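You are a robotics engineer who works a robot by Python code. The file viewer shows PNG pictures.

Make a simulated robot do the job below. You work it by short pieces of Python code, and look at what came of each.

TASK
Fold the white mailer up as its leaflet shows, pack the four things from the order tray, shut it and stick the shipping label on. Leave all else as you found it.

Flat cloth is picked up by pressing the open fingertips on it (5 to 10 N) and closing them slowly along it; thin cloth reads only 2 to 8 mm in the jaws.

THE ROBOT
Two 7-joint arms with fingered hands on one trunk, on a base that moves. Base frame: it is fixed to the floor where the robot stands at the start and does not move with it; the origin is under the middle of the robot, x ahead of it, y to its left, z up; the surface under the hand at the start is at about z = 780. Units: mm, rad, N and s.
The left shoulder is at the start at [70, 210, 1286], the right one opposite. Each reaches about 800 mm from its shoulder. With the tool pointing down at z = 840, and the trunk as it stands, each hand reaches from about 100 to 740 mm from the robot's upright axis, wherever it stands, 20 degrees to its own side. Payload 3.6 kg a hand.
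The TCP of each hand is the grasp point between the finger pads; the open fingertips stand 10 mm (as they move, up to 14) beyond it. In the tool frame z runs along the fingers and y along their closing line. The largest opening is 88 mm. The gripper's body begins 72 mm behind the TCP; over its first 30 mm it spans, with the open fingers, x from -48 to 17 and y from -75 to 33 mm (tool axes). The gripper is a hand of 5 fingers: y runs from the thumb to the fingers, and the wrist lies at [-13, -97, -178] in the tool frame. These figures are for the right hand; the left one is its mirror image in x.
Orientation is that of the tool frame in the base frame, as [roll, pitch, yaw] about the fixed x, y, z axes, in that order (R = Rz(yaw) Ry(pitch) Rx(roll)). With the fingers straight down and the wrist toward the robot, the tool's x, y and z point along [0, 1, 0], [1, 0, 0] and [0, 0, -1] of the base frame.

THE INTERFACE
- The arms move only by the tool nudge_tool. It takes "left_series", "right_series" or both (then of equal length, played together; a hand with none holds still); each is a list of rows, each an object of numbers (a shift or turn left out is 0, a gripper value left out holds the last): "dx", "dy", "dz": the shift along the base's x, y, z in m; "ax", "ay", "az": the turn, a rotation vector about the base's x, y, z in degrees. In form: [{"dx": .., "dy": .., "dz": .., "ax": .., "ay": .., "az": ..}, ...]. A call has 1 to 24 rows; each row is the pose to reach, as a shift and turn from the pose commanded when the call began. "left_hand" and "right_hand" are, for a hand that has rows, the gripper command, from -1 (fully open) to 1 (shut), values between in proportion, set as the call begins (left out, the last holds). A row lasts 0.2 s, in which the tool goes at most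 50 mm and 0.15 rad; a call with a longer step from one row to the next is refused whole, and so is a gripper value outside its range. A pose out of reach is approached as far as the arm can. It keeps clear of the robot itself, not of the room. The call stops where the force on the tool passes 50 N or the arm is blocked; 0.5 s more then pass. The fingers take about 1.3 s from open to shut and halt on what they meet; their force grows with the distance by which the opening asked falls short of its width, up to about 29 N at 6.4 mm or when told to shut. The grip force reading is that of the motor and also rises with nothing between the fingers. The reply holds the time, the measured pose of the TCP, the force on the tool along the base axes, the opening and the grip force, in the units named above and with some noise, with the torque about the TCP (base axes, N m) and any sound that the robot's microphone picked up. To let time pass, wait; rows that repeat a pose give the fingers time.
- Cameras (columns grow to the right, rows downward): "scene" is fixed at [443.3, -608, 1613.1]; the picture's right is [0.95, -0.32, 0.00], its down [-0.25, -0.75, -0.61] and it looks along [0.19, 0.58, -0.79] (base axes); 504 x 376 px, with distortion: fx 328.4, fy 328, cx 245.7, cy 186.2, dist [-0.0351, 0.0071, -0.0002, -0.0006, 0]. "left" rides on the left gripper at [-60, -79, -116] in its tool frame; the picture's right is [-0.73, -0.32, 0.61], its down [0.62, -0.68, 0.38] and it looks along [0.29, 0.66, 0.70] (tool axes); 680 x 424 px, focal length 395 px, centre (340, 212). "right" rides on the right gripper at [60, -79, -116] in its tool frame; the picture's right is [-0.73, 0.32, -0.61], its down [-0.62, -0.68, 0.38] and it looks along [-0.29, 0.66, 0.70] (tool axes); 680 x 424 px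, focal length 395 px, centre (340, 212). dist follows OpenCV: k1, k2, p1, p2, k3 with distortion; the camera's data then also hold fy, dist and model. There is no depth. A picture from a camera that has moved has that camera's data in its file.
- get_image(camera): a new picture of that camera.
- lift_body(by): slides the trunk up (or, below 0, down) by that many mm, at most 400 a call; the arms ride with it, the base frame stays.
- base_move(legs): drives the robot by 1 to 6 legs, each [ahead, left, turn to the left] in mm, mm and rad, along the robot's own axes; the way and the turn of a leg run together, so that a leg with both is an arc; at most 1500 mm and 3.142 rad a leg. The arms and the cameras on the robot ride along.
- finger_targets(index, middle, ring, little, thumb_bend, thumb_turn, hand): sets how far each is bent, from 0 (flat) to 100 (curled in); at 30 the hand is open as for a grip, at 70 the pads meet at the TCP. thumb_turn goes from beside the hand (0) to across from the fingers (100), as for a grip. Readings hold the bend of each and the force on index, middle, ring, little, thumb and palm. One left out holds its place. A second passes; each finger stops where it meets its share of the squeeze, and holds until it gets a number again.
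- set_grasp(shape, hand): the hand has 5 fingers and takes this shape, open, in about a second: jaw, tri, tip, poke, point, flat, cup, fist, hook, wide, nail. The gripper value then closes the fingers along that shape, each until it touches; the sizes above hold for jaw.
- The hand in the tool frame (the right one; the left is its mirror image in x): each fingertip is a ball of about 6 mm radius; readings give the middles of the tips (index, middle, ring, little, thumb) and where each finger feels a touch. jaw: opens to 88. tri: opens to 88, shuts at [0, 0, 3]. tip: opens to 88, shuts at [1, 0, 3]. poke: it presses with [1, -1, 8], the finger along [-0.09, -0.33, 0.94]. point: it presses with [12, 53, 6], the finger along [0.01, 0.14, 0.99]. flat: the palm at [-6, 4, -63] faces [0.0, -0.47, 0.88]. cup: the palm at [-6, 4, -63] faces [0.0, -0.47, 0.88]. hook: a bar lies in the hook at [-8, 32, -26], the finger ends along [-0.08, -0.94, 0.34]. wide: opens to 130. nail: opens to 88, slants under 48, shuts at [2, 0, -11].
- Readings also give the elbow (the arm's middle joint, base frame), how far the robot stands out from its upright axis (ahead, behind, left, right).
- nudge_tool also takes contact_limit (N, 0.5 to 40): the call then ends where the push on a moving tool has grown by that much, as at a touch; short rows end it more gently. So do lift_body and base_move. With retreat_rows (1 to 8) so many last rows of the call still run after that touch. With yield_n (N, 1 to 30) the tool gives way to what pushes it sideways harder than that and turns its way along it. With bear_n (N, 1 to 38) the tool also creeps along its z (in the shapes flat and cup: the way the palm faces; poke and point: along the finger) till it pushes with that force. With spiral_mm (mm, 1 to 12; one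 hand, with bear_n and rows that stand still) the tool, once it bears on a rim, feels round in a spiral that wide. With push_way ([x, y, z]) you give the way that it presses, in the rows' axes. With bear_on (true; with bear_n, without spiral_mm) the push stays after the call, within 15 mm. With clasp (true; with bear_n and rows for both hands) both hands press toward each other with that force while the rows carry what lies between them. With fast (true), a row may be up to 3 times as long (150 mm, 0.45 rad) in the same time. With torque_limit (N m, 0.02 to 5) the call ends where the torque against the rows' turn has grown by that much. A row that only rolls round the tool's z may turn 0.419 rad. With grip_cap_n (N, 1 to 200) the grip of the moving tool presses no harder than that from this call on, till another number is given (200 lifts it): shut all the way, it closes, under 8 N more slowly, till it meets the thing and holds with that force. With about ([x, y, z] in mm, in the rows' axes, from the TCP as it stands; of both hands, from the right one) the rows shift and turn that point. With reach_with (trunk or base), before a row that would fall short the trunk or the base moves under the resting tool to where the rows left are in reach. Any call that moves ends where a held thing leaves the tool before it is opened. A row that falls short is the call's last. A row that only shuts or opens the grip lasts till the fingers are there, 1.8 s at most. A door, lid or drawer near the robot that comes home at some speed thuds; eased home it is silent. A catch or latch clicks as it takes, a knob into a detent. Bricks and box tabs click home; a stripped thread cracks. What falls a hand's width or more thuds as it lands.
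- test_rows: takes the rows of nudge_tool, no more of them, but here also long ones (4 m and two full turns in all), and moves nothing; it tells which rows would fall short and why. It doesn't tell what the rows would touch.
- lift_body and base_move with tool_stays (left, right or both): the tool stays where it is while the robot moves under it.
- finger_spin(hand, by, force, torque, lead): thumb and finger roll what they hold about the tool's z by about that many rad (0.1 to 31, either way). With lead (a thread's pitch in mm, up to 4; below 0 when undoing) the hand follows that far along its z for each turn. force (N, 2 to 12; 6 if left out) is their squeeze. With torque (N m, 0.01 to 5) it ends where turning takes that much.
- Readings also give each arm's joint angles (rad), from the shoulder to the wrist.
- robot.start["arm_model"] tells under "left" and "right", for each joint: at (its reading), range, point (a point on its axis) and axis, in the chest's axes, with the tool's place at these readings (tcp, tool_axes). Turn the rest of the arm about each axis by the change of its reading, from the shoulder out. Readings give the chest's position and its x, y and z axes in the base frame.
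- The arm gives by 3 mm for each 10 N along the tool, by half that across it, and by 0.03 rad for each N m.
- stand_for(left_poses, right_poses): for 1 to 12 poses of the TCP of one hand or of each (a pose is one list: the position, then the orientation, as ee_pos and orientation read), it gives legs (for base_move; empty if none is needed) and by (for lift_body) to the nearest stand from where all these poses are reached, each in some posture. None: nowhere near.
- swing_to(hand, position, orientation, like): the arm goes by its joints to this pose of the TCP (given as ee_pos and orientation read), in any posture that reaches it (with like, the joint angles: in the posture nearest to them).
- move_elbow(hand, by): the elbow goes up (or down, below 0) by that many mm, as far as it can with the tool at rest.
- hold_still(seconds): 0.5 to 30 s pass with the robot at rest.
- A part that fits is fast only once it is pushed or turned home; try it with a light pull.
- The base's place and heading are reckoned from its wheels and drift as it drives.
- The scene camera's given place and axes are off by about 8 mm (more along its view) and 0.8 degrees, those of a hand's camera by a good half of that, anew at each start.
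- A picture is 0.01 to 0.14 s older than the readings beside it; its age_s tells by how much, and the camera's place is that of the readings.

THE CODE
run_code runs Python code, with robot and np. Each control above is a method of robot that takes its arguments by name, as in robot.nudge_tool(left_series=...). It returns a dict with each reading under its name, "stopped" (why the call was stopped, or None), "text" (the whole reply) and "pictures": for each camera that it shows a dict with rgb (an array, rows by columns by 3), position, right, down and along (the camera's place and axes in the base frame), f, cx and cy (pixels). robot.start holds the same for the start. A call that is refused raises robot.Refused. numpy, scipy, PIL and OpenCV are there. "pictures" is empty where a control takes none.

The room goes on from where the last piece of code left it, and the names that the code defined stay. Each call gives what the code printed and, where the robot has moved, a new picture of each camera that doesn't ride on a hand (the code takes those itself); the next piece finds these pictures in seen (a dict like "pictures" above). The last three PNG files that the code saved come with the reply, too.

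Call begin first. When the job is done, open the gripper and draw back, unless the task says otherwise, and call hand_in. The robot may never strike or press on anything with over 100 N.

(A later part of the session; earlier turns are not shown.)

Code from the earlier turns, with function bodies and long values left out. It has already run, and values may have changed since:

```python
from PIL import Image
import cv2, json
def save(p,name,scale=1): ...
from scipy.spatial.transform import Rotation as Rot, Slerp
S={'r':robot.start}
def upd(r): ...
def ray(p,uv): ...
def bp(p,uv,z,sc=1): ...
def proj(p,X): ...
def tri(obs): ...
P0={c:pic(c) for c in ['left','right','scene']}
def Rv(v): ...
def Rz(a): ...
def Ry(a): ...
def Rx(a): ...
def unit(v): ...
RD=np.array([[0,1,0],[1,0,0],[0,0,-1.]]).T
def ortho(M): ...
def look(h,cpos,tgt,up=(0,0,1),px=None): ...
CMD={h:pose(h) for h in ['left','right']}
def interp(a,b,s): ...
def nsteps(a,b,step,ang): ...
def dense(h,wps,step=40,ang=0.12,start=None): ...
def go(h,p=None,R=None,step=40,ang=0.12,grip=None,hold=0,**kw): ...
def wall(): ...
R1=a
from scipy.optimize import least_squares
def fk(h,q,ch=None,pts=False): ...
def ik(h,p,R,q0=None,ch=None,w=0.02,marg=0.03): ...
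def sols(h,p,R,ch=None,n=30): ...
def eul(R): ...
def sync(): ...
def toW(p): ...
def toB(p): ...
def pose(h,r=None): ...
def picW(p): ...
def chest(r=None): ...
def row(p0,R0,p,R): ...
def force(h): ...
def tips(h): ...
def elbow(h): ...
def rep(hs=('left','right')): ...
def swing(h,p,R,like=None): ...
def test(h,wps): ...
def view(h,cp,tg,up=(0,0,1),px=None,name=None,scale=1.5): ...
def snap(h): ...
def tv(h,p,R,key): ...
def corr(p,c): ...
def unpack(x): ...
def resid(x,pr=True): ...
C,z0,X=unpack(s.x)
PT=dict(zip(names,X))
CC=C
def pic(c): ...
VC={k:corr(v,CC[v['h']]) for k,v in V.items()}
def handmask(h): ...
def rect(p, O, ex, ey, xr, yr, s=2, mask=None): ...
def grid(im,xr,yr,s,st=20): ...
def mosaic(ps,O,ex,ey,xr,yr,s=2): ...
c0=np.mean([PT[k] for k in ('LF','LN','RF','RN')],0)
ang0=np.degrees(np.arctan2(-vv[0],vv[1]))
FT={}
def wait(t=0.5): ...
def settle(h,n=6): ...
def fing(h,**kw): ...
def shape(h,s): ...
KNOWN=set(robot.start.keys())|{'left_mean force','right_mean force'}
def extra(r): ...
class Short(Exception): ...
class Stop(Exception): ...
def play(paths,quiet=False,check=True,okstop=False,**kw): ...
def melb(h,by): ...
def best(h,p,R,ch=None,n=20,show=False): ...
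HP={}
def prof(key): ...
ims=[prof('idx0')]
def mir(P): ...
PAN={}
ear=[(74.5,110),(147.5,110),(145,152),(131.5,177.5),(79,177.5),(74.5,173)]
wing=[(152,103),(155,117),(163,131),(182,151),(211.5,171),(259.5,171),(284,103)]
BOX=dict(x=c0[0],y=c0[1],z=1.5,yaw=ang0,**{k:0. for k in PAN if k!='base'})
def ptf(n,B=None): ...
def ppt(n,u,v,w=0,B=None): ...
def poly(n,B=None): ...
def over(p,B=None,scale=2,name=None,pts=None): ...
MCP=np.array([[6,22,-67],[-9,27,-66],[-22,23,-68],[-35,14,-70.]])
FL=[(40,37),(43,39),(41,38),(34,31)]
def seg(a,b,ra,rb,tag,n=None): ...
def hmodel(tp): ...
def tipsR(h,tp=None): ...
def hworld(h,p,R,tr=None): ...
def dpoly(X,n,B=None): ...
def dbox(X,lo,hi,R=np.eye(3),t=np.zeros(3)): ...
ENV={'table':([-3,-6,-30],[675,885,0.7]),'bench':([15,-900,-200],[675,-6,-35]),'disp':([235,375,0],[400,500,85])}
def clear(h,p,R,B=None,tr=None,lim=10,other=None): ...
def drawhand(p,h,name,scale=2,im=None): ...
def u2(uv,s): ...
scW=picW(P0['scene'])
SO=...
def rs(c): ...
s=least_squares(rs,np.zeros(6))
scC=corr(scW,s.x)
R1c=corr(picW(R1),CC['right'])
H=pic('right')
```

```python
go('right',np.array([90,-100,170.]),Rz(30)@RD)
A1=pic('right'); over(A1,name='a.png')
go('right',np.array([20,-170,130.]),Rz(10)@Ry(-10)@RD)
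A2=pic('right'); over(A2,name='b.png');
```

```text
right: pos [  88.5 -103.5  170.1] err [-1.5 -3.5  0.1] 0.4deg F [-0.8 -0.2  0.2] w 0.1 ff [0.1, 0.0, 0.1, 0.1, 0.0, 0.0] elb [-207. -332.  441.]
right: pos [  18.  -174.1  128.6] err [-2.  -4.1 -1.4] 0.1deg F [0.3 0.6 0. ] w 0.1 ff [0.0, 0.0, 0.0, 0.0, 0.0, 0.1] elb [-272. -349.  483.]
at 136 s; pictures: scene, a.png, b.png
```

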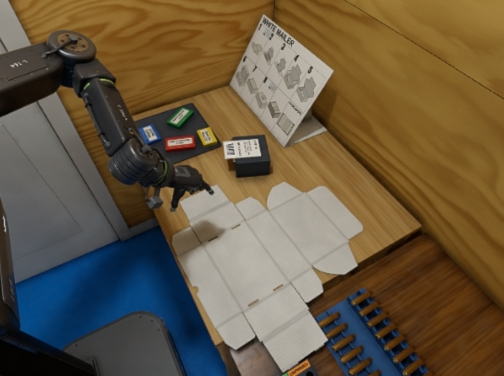

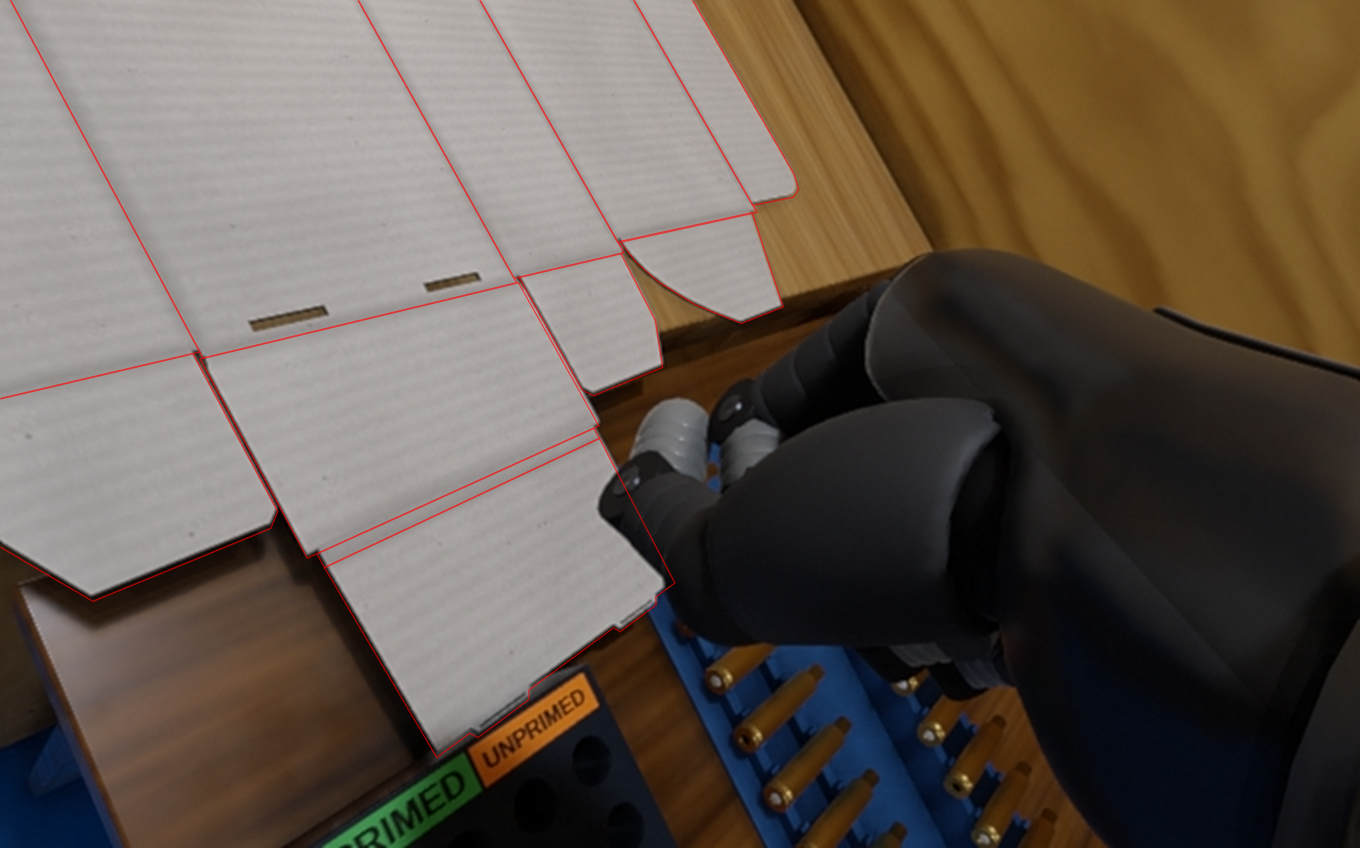

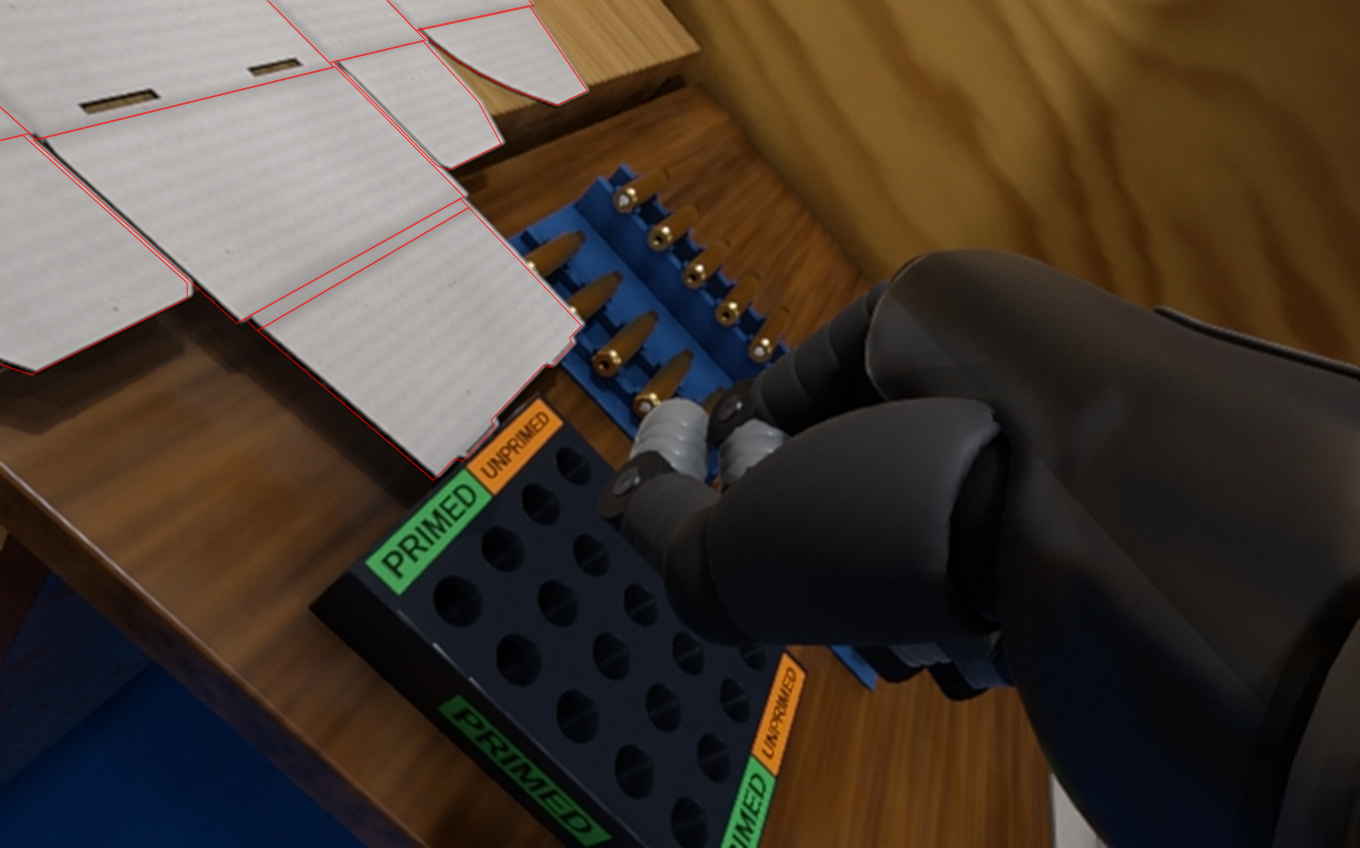

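```python
X,e=tri([(A1,u2((586,668),2)),(A2,u2((540,397),2))]); print('block far-left top',X,e)
print('near-left top',bp(A2,(356,565),X[2],2))
Xb,e=tri([(A1,u2((662,365),2)),(A2,u2((501,142),2))]); print('ear corner',Xb,e)
for z in (-20,-22,-25): print(z,bp(A2,(310,607),z,2),bp(A1,(20,585),z,2))
shape('left','jaw'); upd(robot.nudge_tool(left_series=[{}],left_hand=-1)); 
RL=Rz(-70)@RD
pl=ppt('base',25,5,0)+[0,0,40]
go('left',pl+[0,30,80],RL); go('left',pl,RL)
print(S['r']['left_joint angles'])
r=go('left',pl+[0,0,-38],RL,step=4,contact_limit=3,okstop=True)
wait(); print(tips('left'),force('left'),S['r']['left_finger forces'])
```

```text
block far-left top [ 167.7 -135.2    6.3] [1.2, 1.2]
near-left top [  53.1 -133.8    6.3]
ear corner [294.  -25.4   2.5] [0.2, 0.2]
-20 [  47.9 -133.5  -20. ] [ 21.  -20.9 -20. ]
-22 [  48.9 -133.5  -22. ] [ 21.2 -20.5 -22. ]
-25 [  50.6 -133.5  -25. ] [ 21.5 -19.8 -25. ]
left: pos [181. 180. 121.] err [ 0.8 -1.8 -0.5] 0.2deg F [-0.   0.4  0.2] w 85.6 ff [0.0, 0.0, 0.0, 0.1, 0.0, 0.0] elb [  3. 475. 452.]
left: pos [181.5 150.3  39.6] err [ 1.4 -1.5 -1.9] 0.1deg F [-0.   0.9  0.1] w 85.6 ff [0.0, 0.0, 0.1, 0.0, 0.0, 0.0] elb [ -2. 432. 383.]
[1.222, 0.272, -1.972, 1.127, 1.85, -0.382, -0.579]
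  >> left_touch: [-, [7.9, 51.3, 9.7], -, -, -] | stopped in row 10 (left hand): the force on the tool changed by as much as was asked; the commanded pose now lies on the row's line, as far along as the tool got
STOPPED: stopped in row 10 (left hand): the force on the tool changed by as much as was asked; the commanded pose now lies on the row's line, as far along as the tool got
left: pos [178.6 152.4  13. ] err [0. 0. 0.] 0.0deg F [-0.2  0.8  2.2] w 85.8 ff [0.1, 1.6, 0.0, 0.0, 0.0, 0.0] elb [-12. 422. 359.]
[[190.7 105.4  11.8]
 [204.3 108.1  10.4]
 [217.4 113.2  13.2]
 [228.7 120.   29. ]
 [160.1 198.9  12.2]] [ 0.2 -0.1  1.4] [0.0, 1.4, 0.1, 0.0, 0.1, 0.0]
at 148 s; pictures: scene
```

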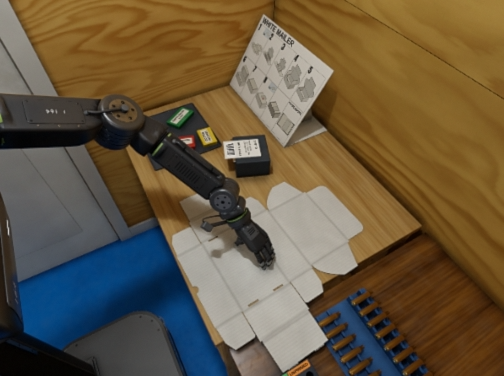

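```python
BOX['z']=2.5; ENV['table']=([-3,-6,-25],[675,885,1.8]); ENV['bench']=([20,-900,-200],[675,-18,-21])
ENV['block']=([46,-290,-22],[170,-132,8]); ENV['rack']=([222,-400,-22],[405,-68,15])
def slide(h,targets,N=8,step=8):
    p,R=CMD[h]; Rb=Rz(BOX['yaw']); tb=np.array([BOX['x'],BOX['y'],0])
    lp=Rb.T@(p-tb); lR=Rb.T@R
    wps=[(Rz(a)@lp+[x,y,0],Rz(a)@lR) for x,y,a in targets]
    d=dense(h,wps,step,0.04); assert len(d)<=23,len(d)
    r=play({h:d+[d[-1]]},bear_n=N,bear_on=True)
    p,R=pose(h); Rb=R@lR.T; a=np.degrees(np.arctan2(Rb[1,0],Rb[0,0])); t=p-Rz(a)@lp
    BOX.update(x=t[0],y=t[1],yaw=a); rep([h]); print('box est',t[:2],a)
play({'left':[CMD['left']]*4},bear_n=8,bear_on=True); rep(['left'])
slide('left',[(152,160,2.0),(130,160,-1)])
over(pic('right'),name='a.png'); over(pic('left'),name='b.png');
```

```text
>> left_still pressing with: 8 | left_touch: [-, [8.6, 51.4, 8.2], -, -, -]
left: pos [180.5 150.3  11.7] err [0. 0. 0.] 0.0deg F [-1.1  1.   6.8] w 85.4 ff [0.0, 6.1, 0.1, 0.0, 0.1, 0.0] elb [-12. 420. 356.]
  >> left_still pressing with: 8 | left_touch: [-, [8.0, 53.5, 8.5], -, -, -]
left: pos [159.4 164.1  10.7] err [0. 0. 0.] 0.0deg F [ 4.2 -0.7  9.1] w 86.1 ff [0.0, 9.0, 0.1, 0.0, 0.4, 0.1] elb [-18. 443. 362.]
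box est [134.1 160.9] -0.537864952593735
at 151 s; pictures: scene, a.png, b.png
```

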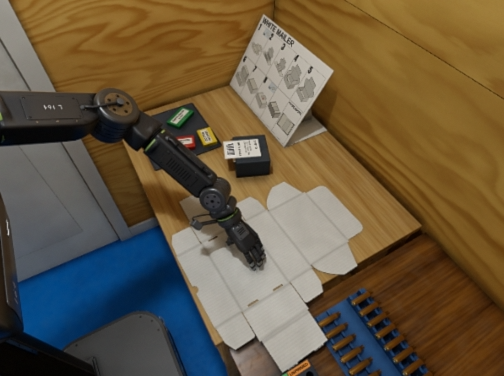

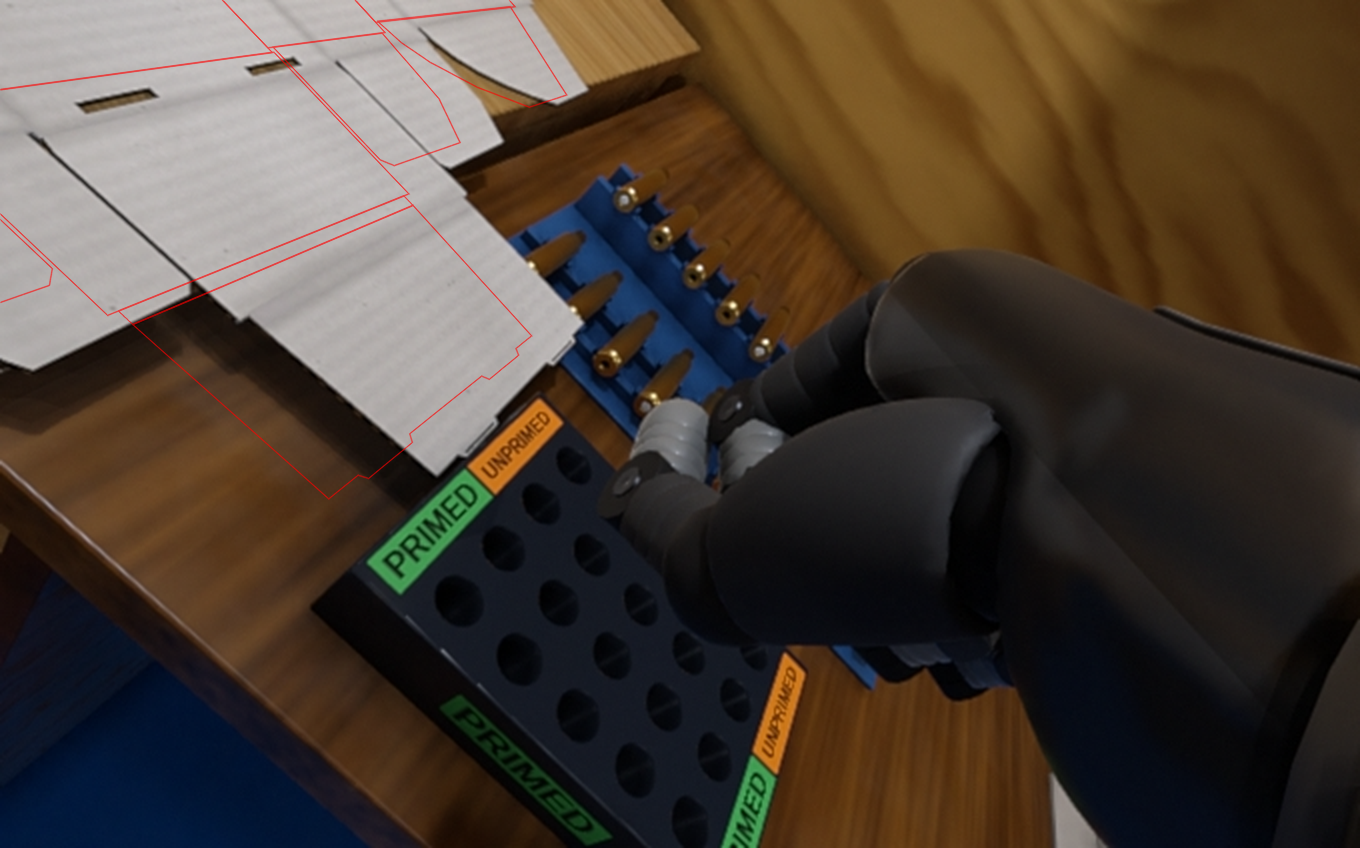

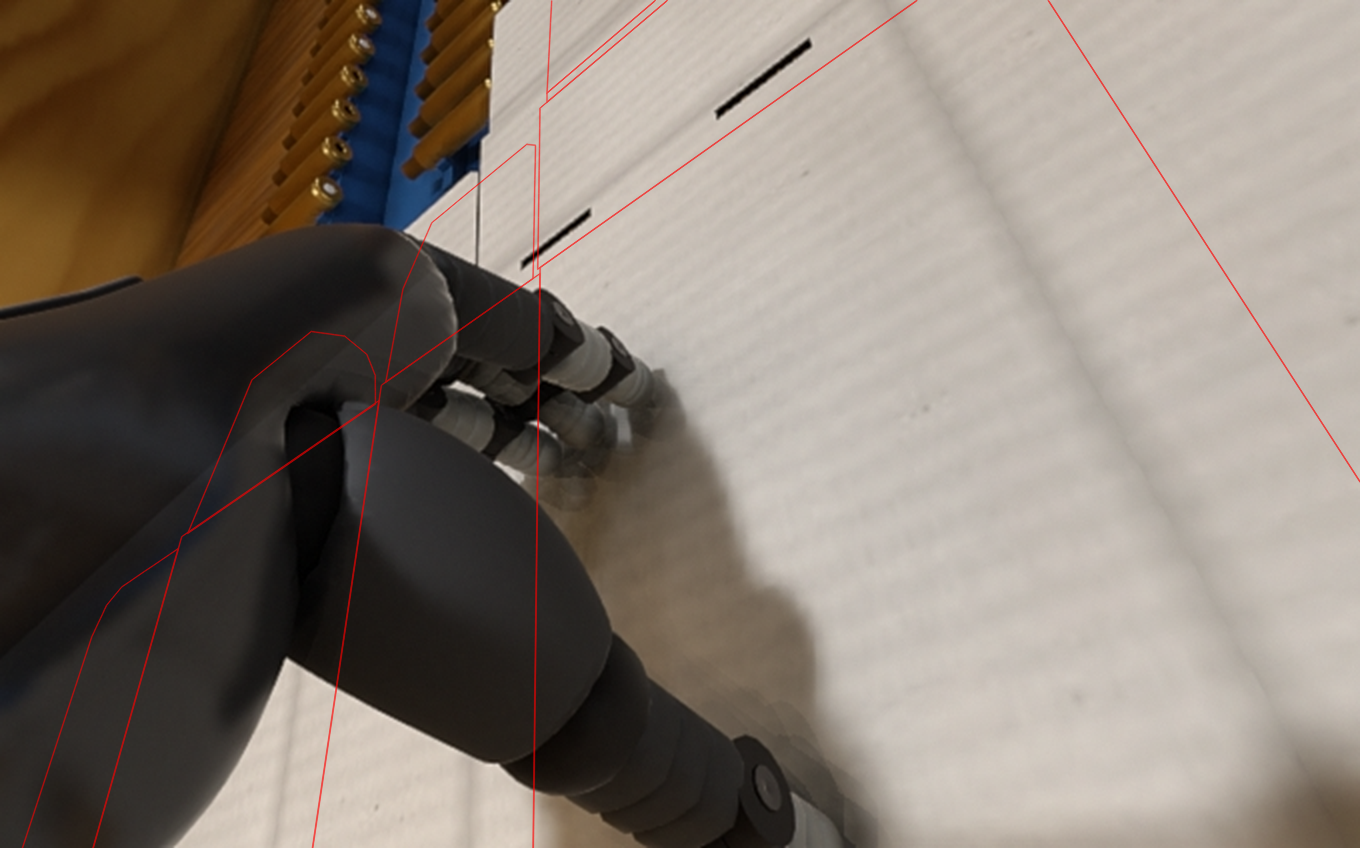

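```python
BOX.update(x=c0[0],y=c0[1],yaw=ang0)
sync(); go('left',CMD['left'][0]+[0,0,30])
shape('left','wide'); print(S['r']['left_fingertips'],S['r']['left_bend'])
```

```text
left: pos [157.2 166.8  37.2] err [-2.3  2.7 -3.5] 1.0deg F [ 0.1  0.3 -0.2] w 86.0 ff [0.0, 0.1, 0.0, 0.0, 0.0, 0.1] elb [ -6. 453. 385.]
[[-4.3, 71.2, -13.4], [10.3, 71.5, -10.8], [22.8, 71.4, -14.9], [37.8, 65.3, -31.8], [0.2, -71.0, -12.5]] [13.0, 15.0, 12.0, 0.0, 0.0, 100.0]
at 153 s; pictures: scene
```

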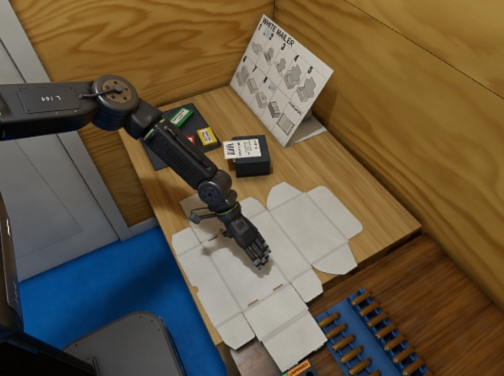

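```python
def mv(h,p=None,R=None,fix=True,**kw):
    CMD[h]=pose(h); p=CMD[h][0] if p is None else np.array(p,float); R=CMD[h][1] if R is None else R
    r=play({h:dense(h,[(p,R)],kw.pop('step',40),kw.pop('ang',0.12))},**kw)
    if fix and not r['stopped']:
        CMD[h]=pose(h)
        if np.linalg.norm(CMD[h][0]-p)>1.2 or Rot.from_matrix(CMD[h][1]@R.T).magnitude()>0.012: r=play({h:dense(h,[(p,R)])},check=False)
    rep([h]); return r
RL=Rz(-70)@RD@Rx(0.6)
pl=ppt('base',15,0,0); pl[2]=8
mv('left',pl,RL); print(tips('left'))
play({'left':[CMD['left']]*8},bear_n=8,bear_on=True); rep(['left']); print(tips('left'))
slide('left',[(152,160,2.0),(140,160,0)])
over(pic('right'),name='a.png'); over(pic('left'),name='b.png');
```

```text
left: pos [170.8 146.1   7.2] err [ 0.4 -0.3 -0.8] 0.5deg F [-0.2 -0.5 -0.1] w 129.7 ff [0.0, 0.0, 0.0, 0.0, 0.1, 0.0] elb [-12. 417. 357.]
[[191.3  77.5  19.3]
 [205.1  82.3  16.7]
 [216.9  86.6  20.7]
 [229.   97.2  37.7]
 [146.6 212.6  21. ]]
  >> left_still pressing with: 8 | left_touch: [-, [8.5, 74.7, -6.7], -, -, -]
left: pos [171.4 146.3  -4. ] err [0. 0. 0.] 0.0deg F [-0.   2.6  7.6] w 129.9 ff [0.2, 7.0, 0.0, 0.1, 0.1, 0.0] elb [-15. 413. 344.]
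[[191.9  77.9   9.4]
 [204.4  81.6   8. ]
 [217.4  87.1  10.9]
 [229.4  97.9  27.8]
 [147.2 213.    8.5]]
  >> left_still pressing with: 8 | left_touch: [[-4.2, 69.7, -7.0], [8.5, 76.0, -7.4], -, -, [-0.1, -70.9, -7.5]]
left: pos [159.6 158.2  -2.8] err [0. 0. 0.] 0.0deg F [ 3.9 -1.2  8.7] w 130.0 ff [0.5, 7.4, 0.0, 0.0, 0.3, 0.0] elb [-19. 430. 348.]
box est [143.5 158.2] 0.3789098988329725
at 158 s; pictures: scene, a.png, b.png
```

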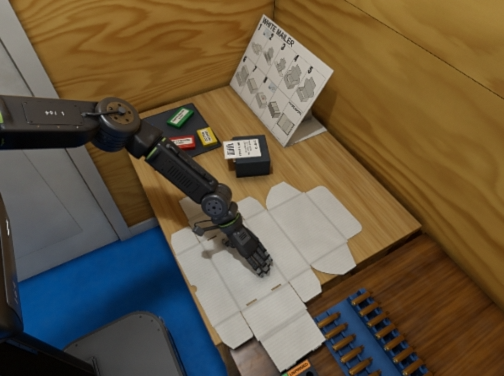

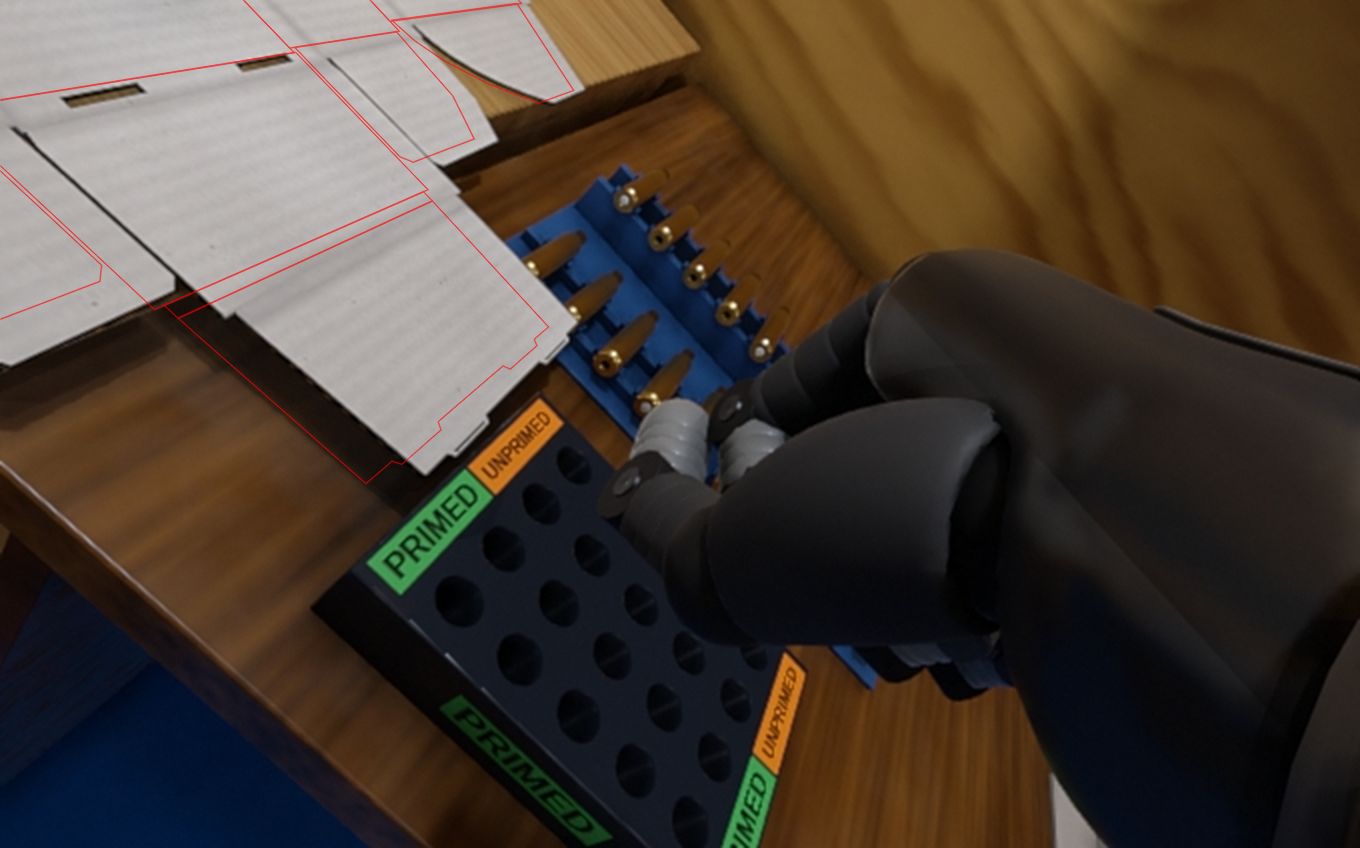

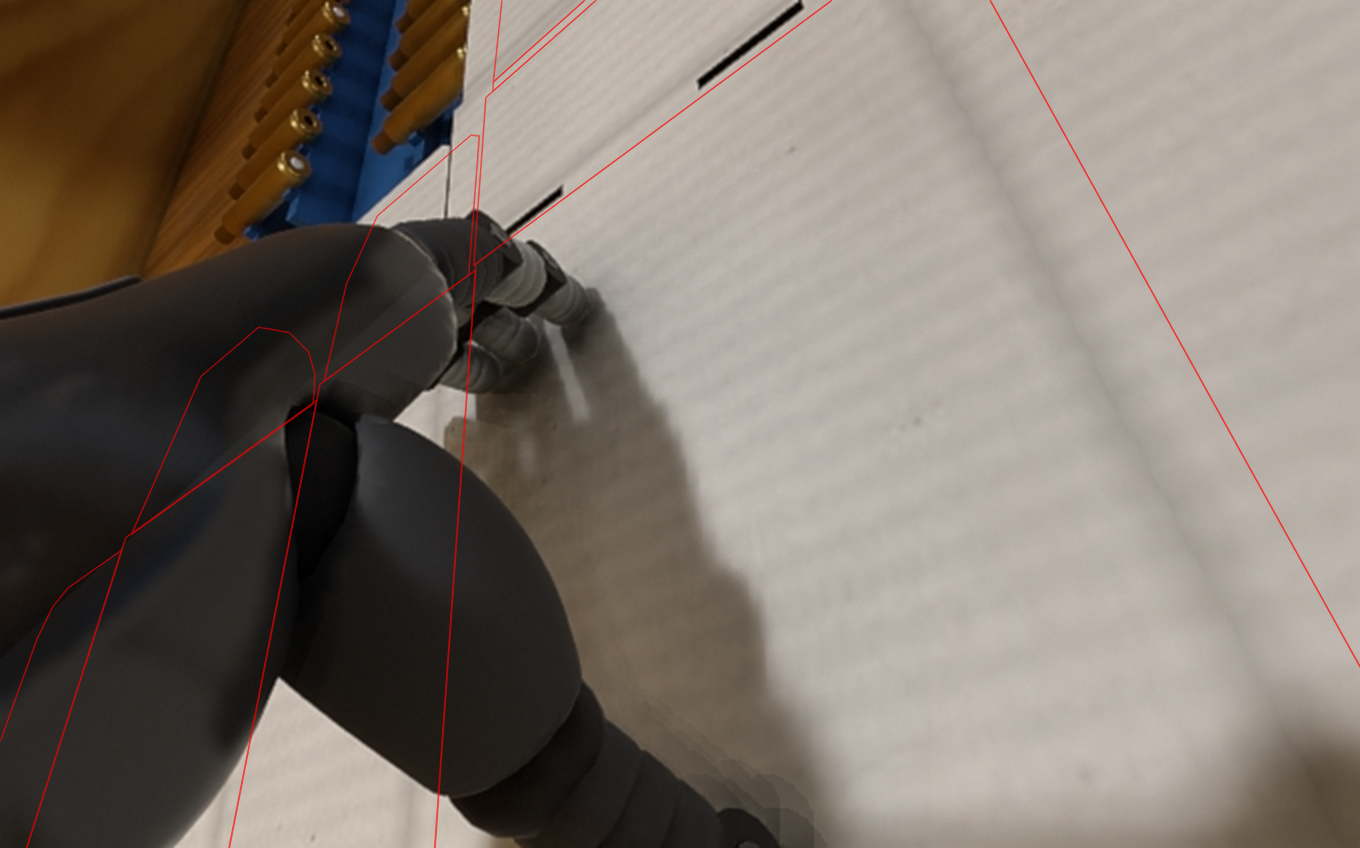

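```python
def fit(obs,params,B=None,apply=True,prior=None):
    B=dict(B or BOX); x0=np.array([B[k] for k in params],float)
    def f(x):
        b=dict(B); b.update(zip(params,x)); out=[]
        for p,sc_,L in obs:
            for n,u,v,px in L: out+=list(proj(p,ppt(n,u,v,0,b))[0]-u2(px,sc_))
        return np.r_[out,(x-x0)*0.003]
    s=least_squares(f,x0,loss='soft_l1',f_scale=1.5); res=f(s.x)[:-len(x0)]
    print({k:round(float(v),1) for k,v in zip(params,s.x)},'res',np.round(np.linalg.norm(res.reshape(-1,2),axis=1),1))
    if apply: BOX.update({k:float(v) for k,v in zip(params,s.x)})
A=pic('right'); Lp=pic('left')
fit([(A,2,[('base',-37.7,-106.7,(103,96)),('base',37.7,-106.7,(264,63)),('IR',-66,-274,(426,474)),('IR',66,-274,(575,322)),('eBR',131.5,-177.5,(498,140)),('wR',259.5,-171,(583,90))]),(Lp,2,[('base',-37.7,-106.7,(750,44))])],['x','y','yaw'])
TR={}
TR['idx0']=tipsR('left',[[-10.0, 80.9, -20.6], [8.3, -5.7, -48.3], [21.0, -8.0, -52.9], [31.2, -8.9, -56.9], [-9.8, 30.5, -28.5]])
TR['flat']=tipsR('left',FT[0]); TR['wide']=tipsR('left')
TR['jaw']=np.array([[5,49,2],[-9,50,3],[-23,50,0],[-36,48,-16],[0,-50,1.]])
TR['shut']=np.array([[5,6,3],[-9,6,3],[-23,6,0],[-36,8,-10],[0,-7,3.]])
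def tippose(h,tip,R,tr,i=0):
    t=np.array(tr[i],float)*([-1,1,1] if h=='left' else 1); return np.array(tip,float)-R@t,R
def HR(yaw,pitch,roll=0):
    # stretched finger points along heading yaw, pitch degrees below the horizon; roll about the finger
    return Rz(yaw)@Ry(pitch)@Rx(roll)@Ry(-38)@RD
print(HR(0,0)@unit(TR['idx0'][0]-MCP[0]))
for yaw in (0,20,40,60):
  for pit in (10,25):
    R=HR(yaw,pit); p,R=tippose('right',ppt('eFR',-135,-162,-14),R,TR['idx0'])
    q=best('right',p,R,n=6); print(yaw,pit,p,None if q is None else np.round(q,2).tolist(),clear('right',p,R,tr=TR['idx0']))
```

```text
{'x': 152.8, 'y': 148.4, 'yaw': 2.4} res [0.5 0.7 1.8 0.7 0.8 1.4 0.8]
[ 1.   0.1 -0. ]
0 10 [-37.1 -29.1 -67.7] [-0.19, 0.69, -1.03, 1.59, -1.31, -0.88, 2.09] {'eFR': ('index2', 4.3), 'table': ('indexT', 6.9), 'bench': ('indexT', 3.3)}
0 25 [-49.6 -29.1 -49.8] [-0.27, 0.75, -0.86, 1.84, -0.79, -0.8, 1.59] {'eFR': ('index2', 1.6), 'table': ('indexT', 6.9), 'bench': ('indexT', 3.3)}
20 10 [-30.  -49.6 -67.7] [0.22, 0.9, -1.56, 1.53, -1.44, -0.83, 2.42] {'eFR': ('index2', 4.7), 'table': ('indexT', 6.9), 'bench': ('indexT', 3.3)}
20 25 [-41.7 -53.8 -49.8] [-0.46, 0.7, -0.46, 1.79, -0.3, -0.25, 0.8] {'eFR': ('index2', 2.0), 'table': ('indexT', 6.9), 'bench': ('indexT', 3.3)}
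40 10 [-16.2 -66.4 -67.7] [-0.26, 0.74, -0.56, 1.38, -0.22, 0.42, 0.63] {'eFR': ('index2', 4.7), 'table': ('indexT', 6.9), 'bench': ('indexT', 3.3)}
40 25 [-25.8 -74.4 -49.8] [-0.1, 0.99, -0.87, 1.65, 0.36, 0.01, 0.29] {'eFR': ('index2', 1.9), 'table': ('indexT', 6.9), 'bench': ('indexT', 3.3)}
60 10 [  2.4 -77.5 -67.7] [0.37, 0.9, -1.42, 1.13, 0.19, 0.73, 0.47] {'eFR': ('index2', 4.0), 'table': ('indexT', 6.9), 'bench': ('little1', -12.2)}
60 25 [ -3.8 -88.3 -49.8] [0.31, 1.03, -1.25, 1.45, -0.44, 0.36, 1.05] {'eFR': ('index2', 1.2), 'table': ('indexT', 6.9), 'bench': ('ring1', 1.5)}
at 158 s; pictures: none, as the robot has not moved
```

```python
sync(); mv('left',CMD['left'][0]+[0,0,25],fix=False)
RL=Rz(-85)@RD@Rx(1.2)
pl=ppt('base',20,0,0); pl[2]=5
mv('left',pl,RL); print(S['r']['left_joint angles'],tips('left')[:,2])
def press(h,N=8,n=6):
    CMD[h]=pose(h); play({h:[CMD[h]]*n},bear_n=N,bear_on=True,check=False); rep([h])
press('left')
fing('right',index=0,middle=100,ring=100,little=100,thumb_bend=100,thumb_turn=100); print(S['r']['right_fingertips'])
TR['idx0']=tipsR('right')
Rf=HR(15,15)
p,R=tippose('right',[-30,-30,60],Rf,TR['idx0'])
for q in [best('right',p,R,show=4)]: pass
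print(S['r']['right_joint angles'],pose('right')[0])
test('right',[(CMD['right'][0]+[-60,60,0],CMD['right'][1]),(p,R)])
```

```text
left: pos [156.  160.2  17. ] err [-3.6  2.  -5.2] 1.1deg F [0.  0.2 0.2] w 128.7 ff [0.1, 0.1, 0.0, 0.0, 0.0, 0.0] elb [-13. 440. 367.]
left: pos [173.  150.1   3.7] err [ 0.3  0.9 -1.3] 0.1deg F [-0.2 -0.2 -0.1] w 129.2 ff [0.0, 0.0, 0.1, 0.1, 0.1, 0.0] elb [-21. 400. 334.]
[1.026, 0.171, -1.698, 0.824, 1.955, -0.668, -1.164] [14.  13.3 17.1 34.1 17.9]
  >> left_still pressing with: 8 | left_touch: [-, [8.4, 74.5, -7.4], -, -, -]
left: pos [173.2 150.9  -3.4] err [0. 0. 0.] 0.0deg F [1.  3.5 7.7] w 129.3 ff [0.0, 6.9, 0.0, 0.0, 0.0, 0.0] elb [-28. 393. 329.]
[[6.5, 7.4, -40.6], [-8.1, -5.7, -47.5], [-21.8, -7.3, -52.7], [-31.5, -8.0, -55.7], [12.7, 25.6, -21.5]]
[-0.61, 0.51, -0.23, 1.99, -0.21, -0.26, 0.54] [-421. -185.  258.] 0.52
[-0.63, 0.42, -0.16, 1.99, 0.09, -0.25, 0.18] [-431. -163.  252.] 0.52
[-0.18, 0.99, -0.95, 1.99, -0.95, -0.65, 1.73] [-307. -287.  310.] 0.52
[-0.61, 0.51, -0.23, 1.99, -0.21, -0.26, 0.54] [-421. -185.  258.] 0.52
[0.387, 1.59, -1.246, 2.206, -0.218, -0.494, 1.63] [  17.1 -173.7  129.3]
every row is in reach
at 166 s; pictures: scene
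```

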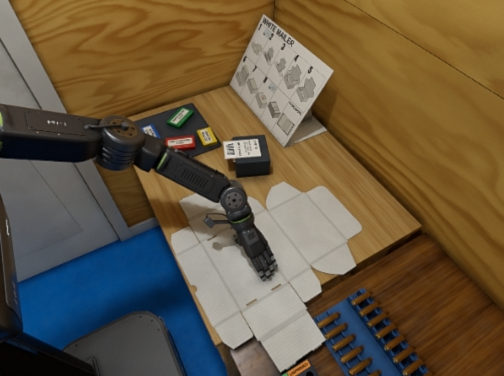

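```python
def setidx(h):
    fing(h,thumb_bend=0,thumb_turn=50); fing(h,index=0,middle=100,ring=100,little=100); fing(h,thumb_bend=100,thumb_turn=100); print(S['r'][h+'_fingertips'])
setidx('right'); TR['idx0']=tipsR('right')
RL=Rz(-85)@RD@Rx(-1.6)
mv('left',pl+[0,0,2],RL); press('left'); print(tips('left')[:,2])
p,R=tippose('right',[-30,-30,60],Rf,TR['idx0'])
mv('right',pose('right')[0]+[-70,60,0],fix=False); mv('right',p,R)
print(S['r']['right_joint angles'])
over(pic('right'),name='a.png');
```

```text
[[9.7, 80.8, -20.7], [-8.1, -5.7, -47.5], [-21.8, -7.3, -52.7], [-31.5, -8.0, -55.7], [8.8, 29.2, -28.1]]
left: pos [173.3 148.2   8.5] err [ 0.5 -1.   1.5] 0.6deg F [-0.6 -0.2  0.1] w 129.2 ff [0.0, 0.0, 0.2, 0.0, 0.0, 0.1] elb [-24. 406. 332.]
  >> left_still pressing with: 8 | left_touch: [-, [8.0, 75.8, -6.3], -, -, [-0.3, -71.3, -9.1]]
left: pos [173.8 147.1  -5.2] err [0. 0. 0.] 0.0deg F [-1.1  1.6 11.2] w 129.1 ff [0.1, 4.0, 0.1, 0.0, 7.0, 0.1] elb [-29. 392. 325.]
[ 7.9  7.5 11.  27.7  6.5]
  >> left_still pressing with: 8 | left_touch: [-, [8.4, 75.5, -5.7], -, -, [-0.2, -71.7, -8.3]]
right: pos [ -54.4 -114.7  129.4] err [-1.2 -1.   0.1] 0.1deg F [-0.5 -0.2  0.1] w 36.4 ff [0.0, 0.0, 0.0, 0.0, 0.1, 0.1] elb [-279. -348.  476.]
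  >> left_still pressing with: 8 | left_touch: [-, [6.8, 75.3, -6.5], -, -, [0.0, -71.2, -9.5]]
  >> left_still pressing with: 8 | left_touch: [-, [8.7, 74.9, -5.8], -, -, [0.4, -71.0, -9.0]]
right: pos [-90.6 -55.9  10.9] err [0.9 0.7 1.5] 0.3deg F [-0.3 -0.3 -0.4] w 36.4 ff [0.0, 0.0, 0.0, 0.0, 0.0, 0.0] elb [-281. -313.  346.]
[0.04, 1.147, -1.468, 2.009, -1.21, -0.932, 2.094]
at 182 s; pictures: scene, a.png
```

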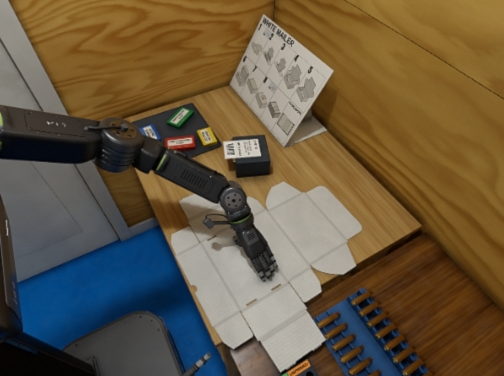

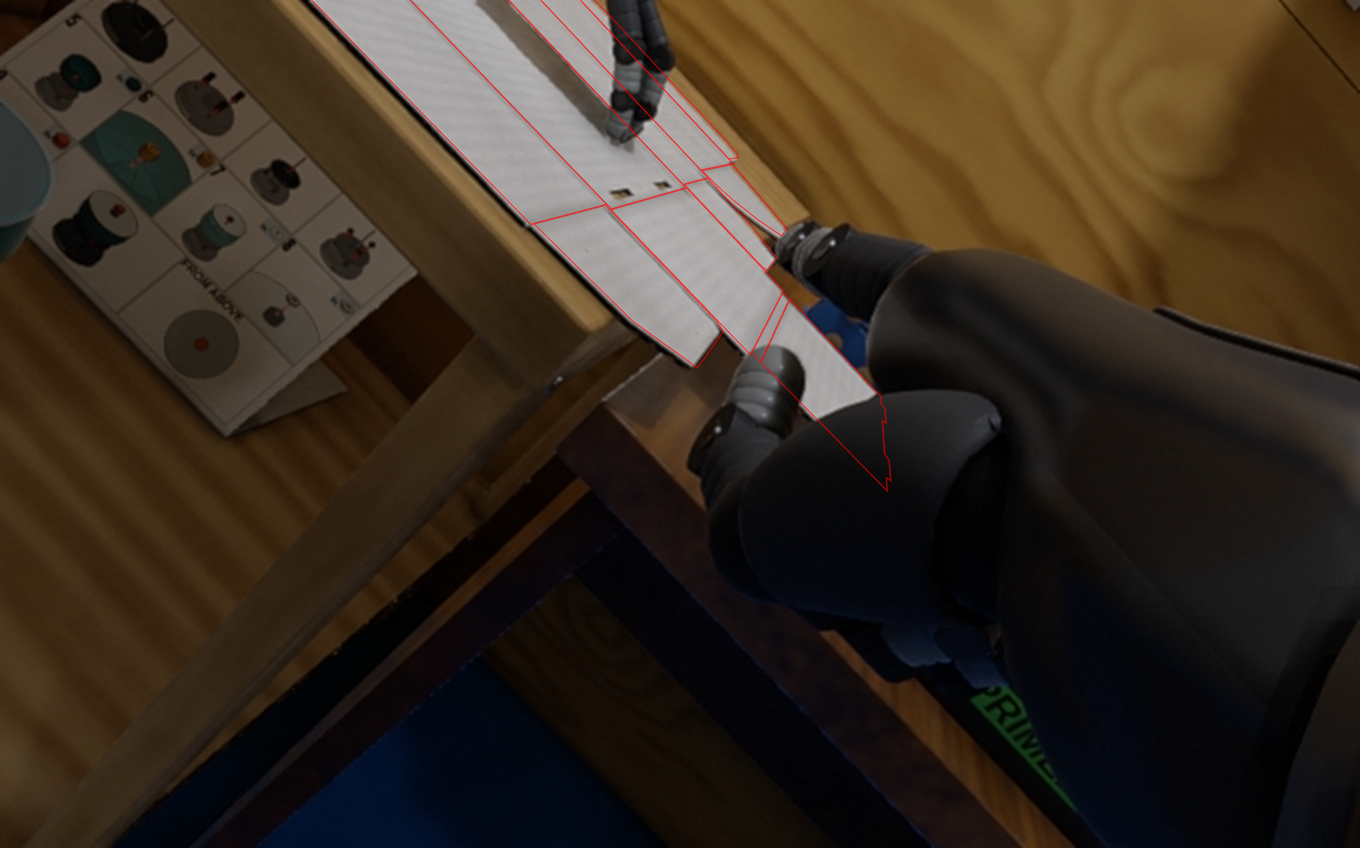

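```python
A3=pic('right')
print('bench corner',tri([(A1,u2((20,585),2)),(A3,u2((603,402),2))]))
print('table corner',tri([(VC['r1'],u2((741,819),2)),(A3,u2((590,333),2))]))
print('ear corner',tri([(A,u2((8,364),2)),(A3,u2((697,366),2))]),ppt('eFR',-130.8,-177.5))
def tip(h,i=0): return tips(h)[i]
def mvt(h,t,R=None,i=0,**kw):
    R=pose(h)[1] if R is None else R
    p,R=tippose(h,t,R,tipsR(h),i); r=mv(h,p,R,**kw); print('   tip',tip(h,i)); return r
def extra(r):
    L=[l for l in r['text'].split('\n') if l.split(':')[0] not in KNOWN and 'joints allow a turn' not in l and l.strip() and 'still pressing' not in l and '_touch' not in l]
    return ' | '.join(L)
Rf=HR(8,13)
mvt('right',[-15,-22,-11],Rf)
print(clear('right',*tippose('right',[33,-16,-11],Rf,TR['idx0'])))
over(pic('right'),name='a.png');
```

```text
bench corner (array([ 21.6, -20.2, -27.3]), [0.9, 0.9])
table corner (array([-5.3, -5.3, -2.2]), [0.4, 0.4])
ear corner (array([ 28.6, -33.4,   3.5]), [0.7, 0.7]) [ 29.5 -34.4   2.5]
right: pos [-76.9 -40.5 -65.7] err [ 1.4  1.  -0.7] 0.2deg F [-0.4  0.1 -0.2] w 36.4 ff [0.1, 0.0, 0.0, 0.0, 0.0, 0.0] elb [-278. -260.  280.]
   tip [-13.5 -20.7 -11.8]
{'eFR': ('index2', -0.6), 'table': ('indexT', 2.9), 'bench': ('indexT', 5.3)}
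at 183 s; pictures: scene, a.png
```

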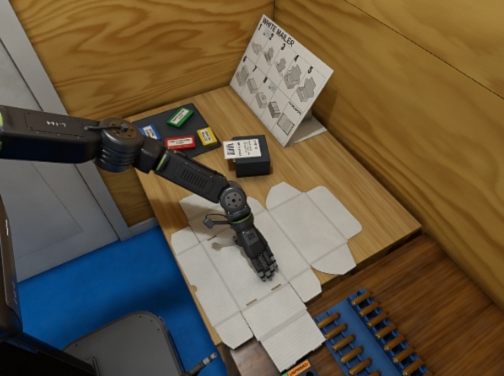

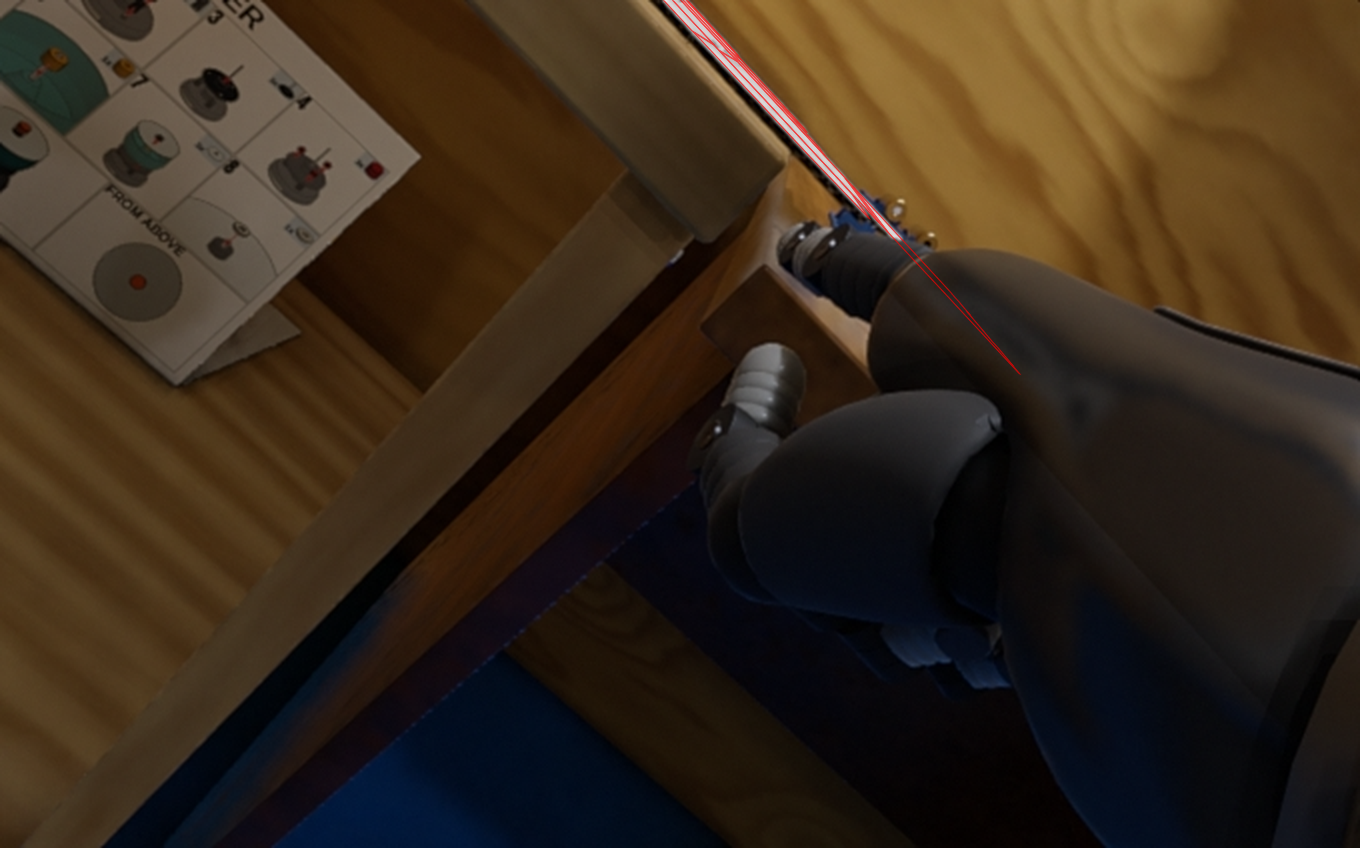

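```python
ENV['bench']=([20,-900,-200],[675,-19,-26]); ENV['table']=([-5,-5,-28],[675,885,1.8])
mvt('right',[34,-18,-13],Rf,step=8,contact_limit=4,fix=False)
Rf2=HR(10,18)
print(clear('right',*tippose('right',[30,40,15],Rf2,TR['idx0'])))
mvt('right',[33,-17,15],Rf2,step=5,fix=False)
wait(1); print(S['r']['right_mean force'],S['r']['right_finger forces'],S['r'].get('right_touch'))
over(pic('right'),name='a.png'); over(pic('scene'),name='b.png',scale=3);
```

```text
right: pos [-30.7 -35.9 -66.8] err [-1.4  1.6  0.2] 0.5deg F [ 0.  -0.5 -0.1] w 36.4 ff [0.1, 0.1, 0.0, 0.1, 0.1, 0.0] elb [-257. -251.  273.]
   tip [ 32.6 -16.4 -12.8]
{'F': ('indexT', 6.5), 'eFR': ('indexT', 8.6), 'table': ('indexT', 8.0)}
right: pos [-33.1 -40.4 -32.6] err [ 0.8 -0.9  0.5] 0.5deg F [-1.1 -1.5 -0.2] w 41.0 ff [1.2, 0.1, 0.0, 0.0, 0.1, 0.1] elb [-258. -279.  300.]
   tip [ 35.1 -19.7  24. ]
[-0.26, -0.69, -0.7] [1.8, 0.1, 0.0, 0.0, 0.1, 0.1] [[8.8, 81.1, -38.8], None, None, None, None]
at 189 s; pictures: scene, a.png, b.png
```

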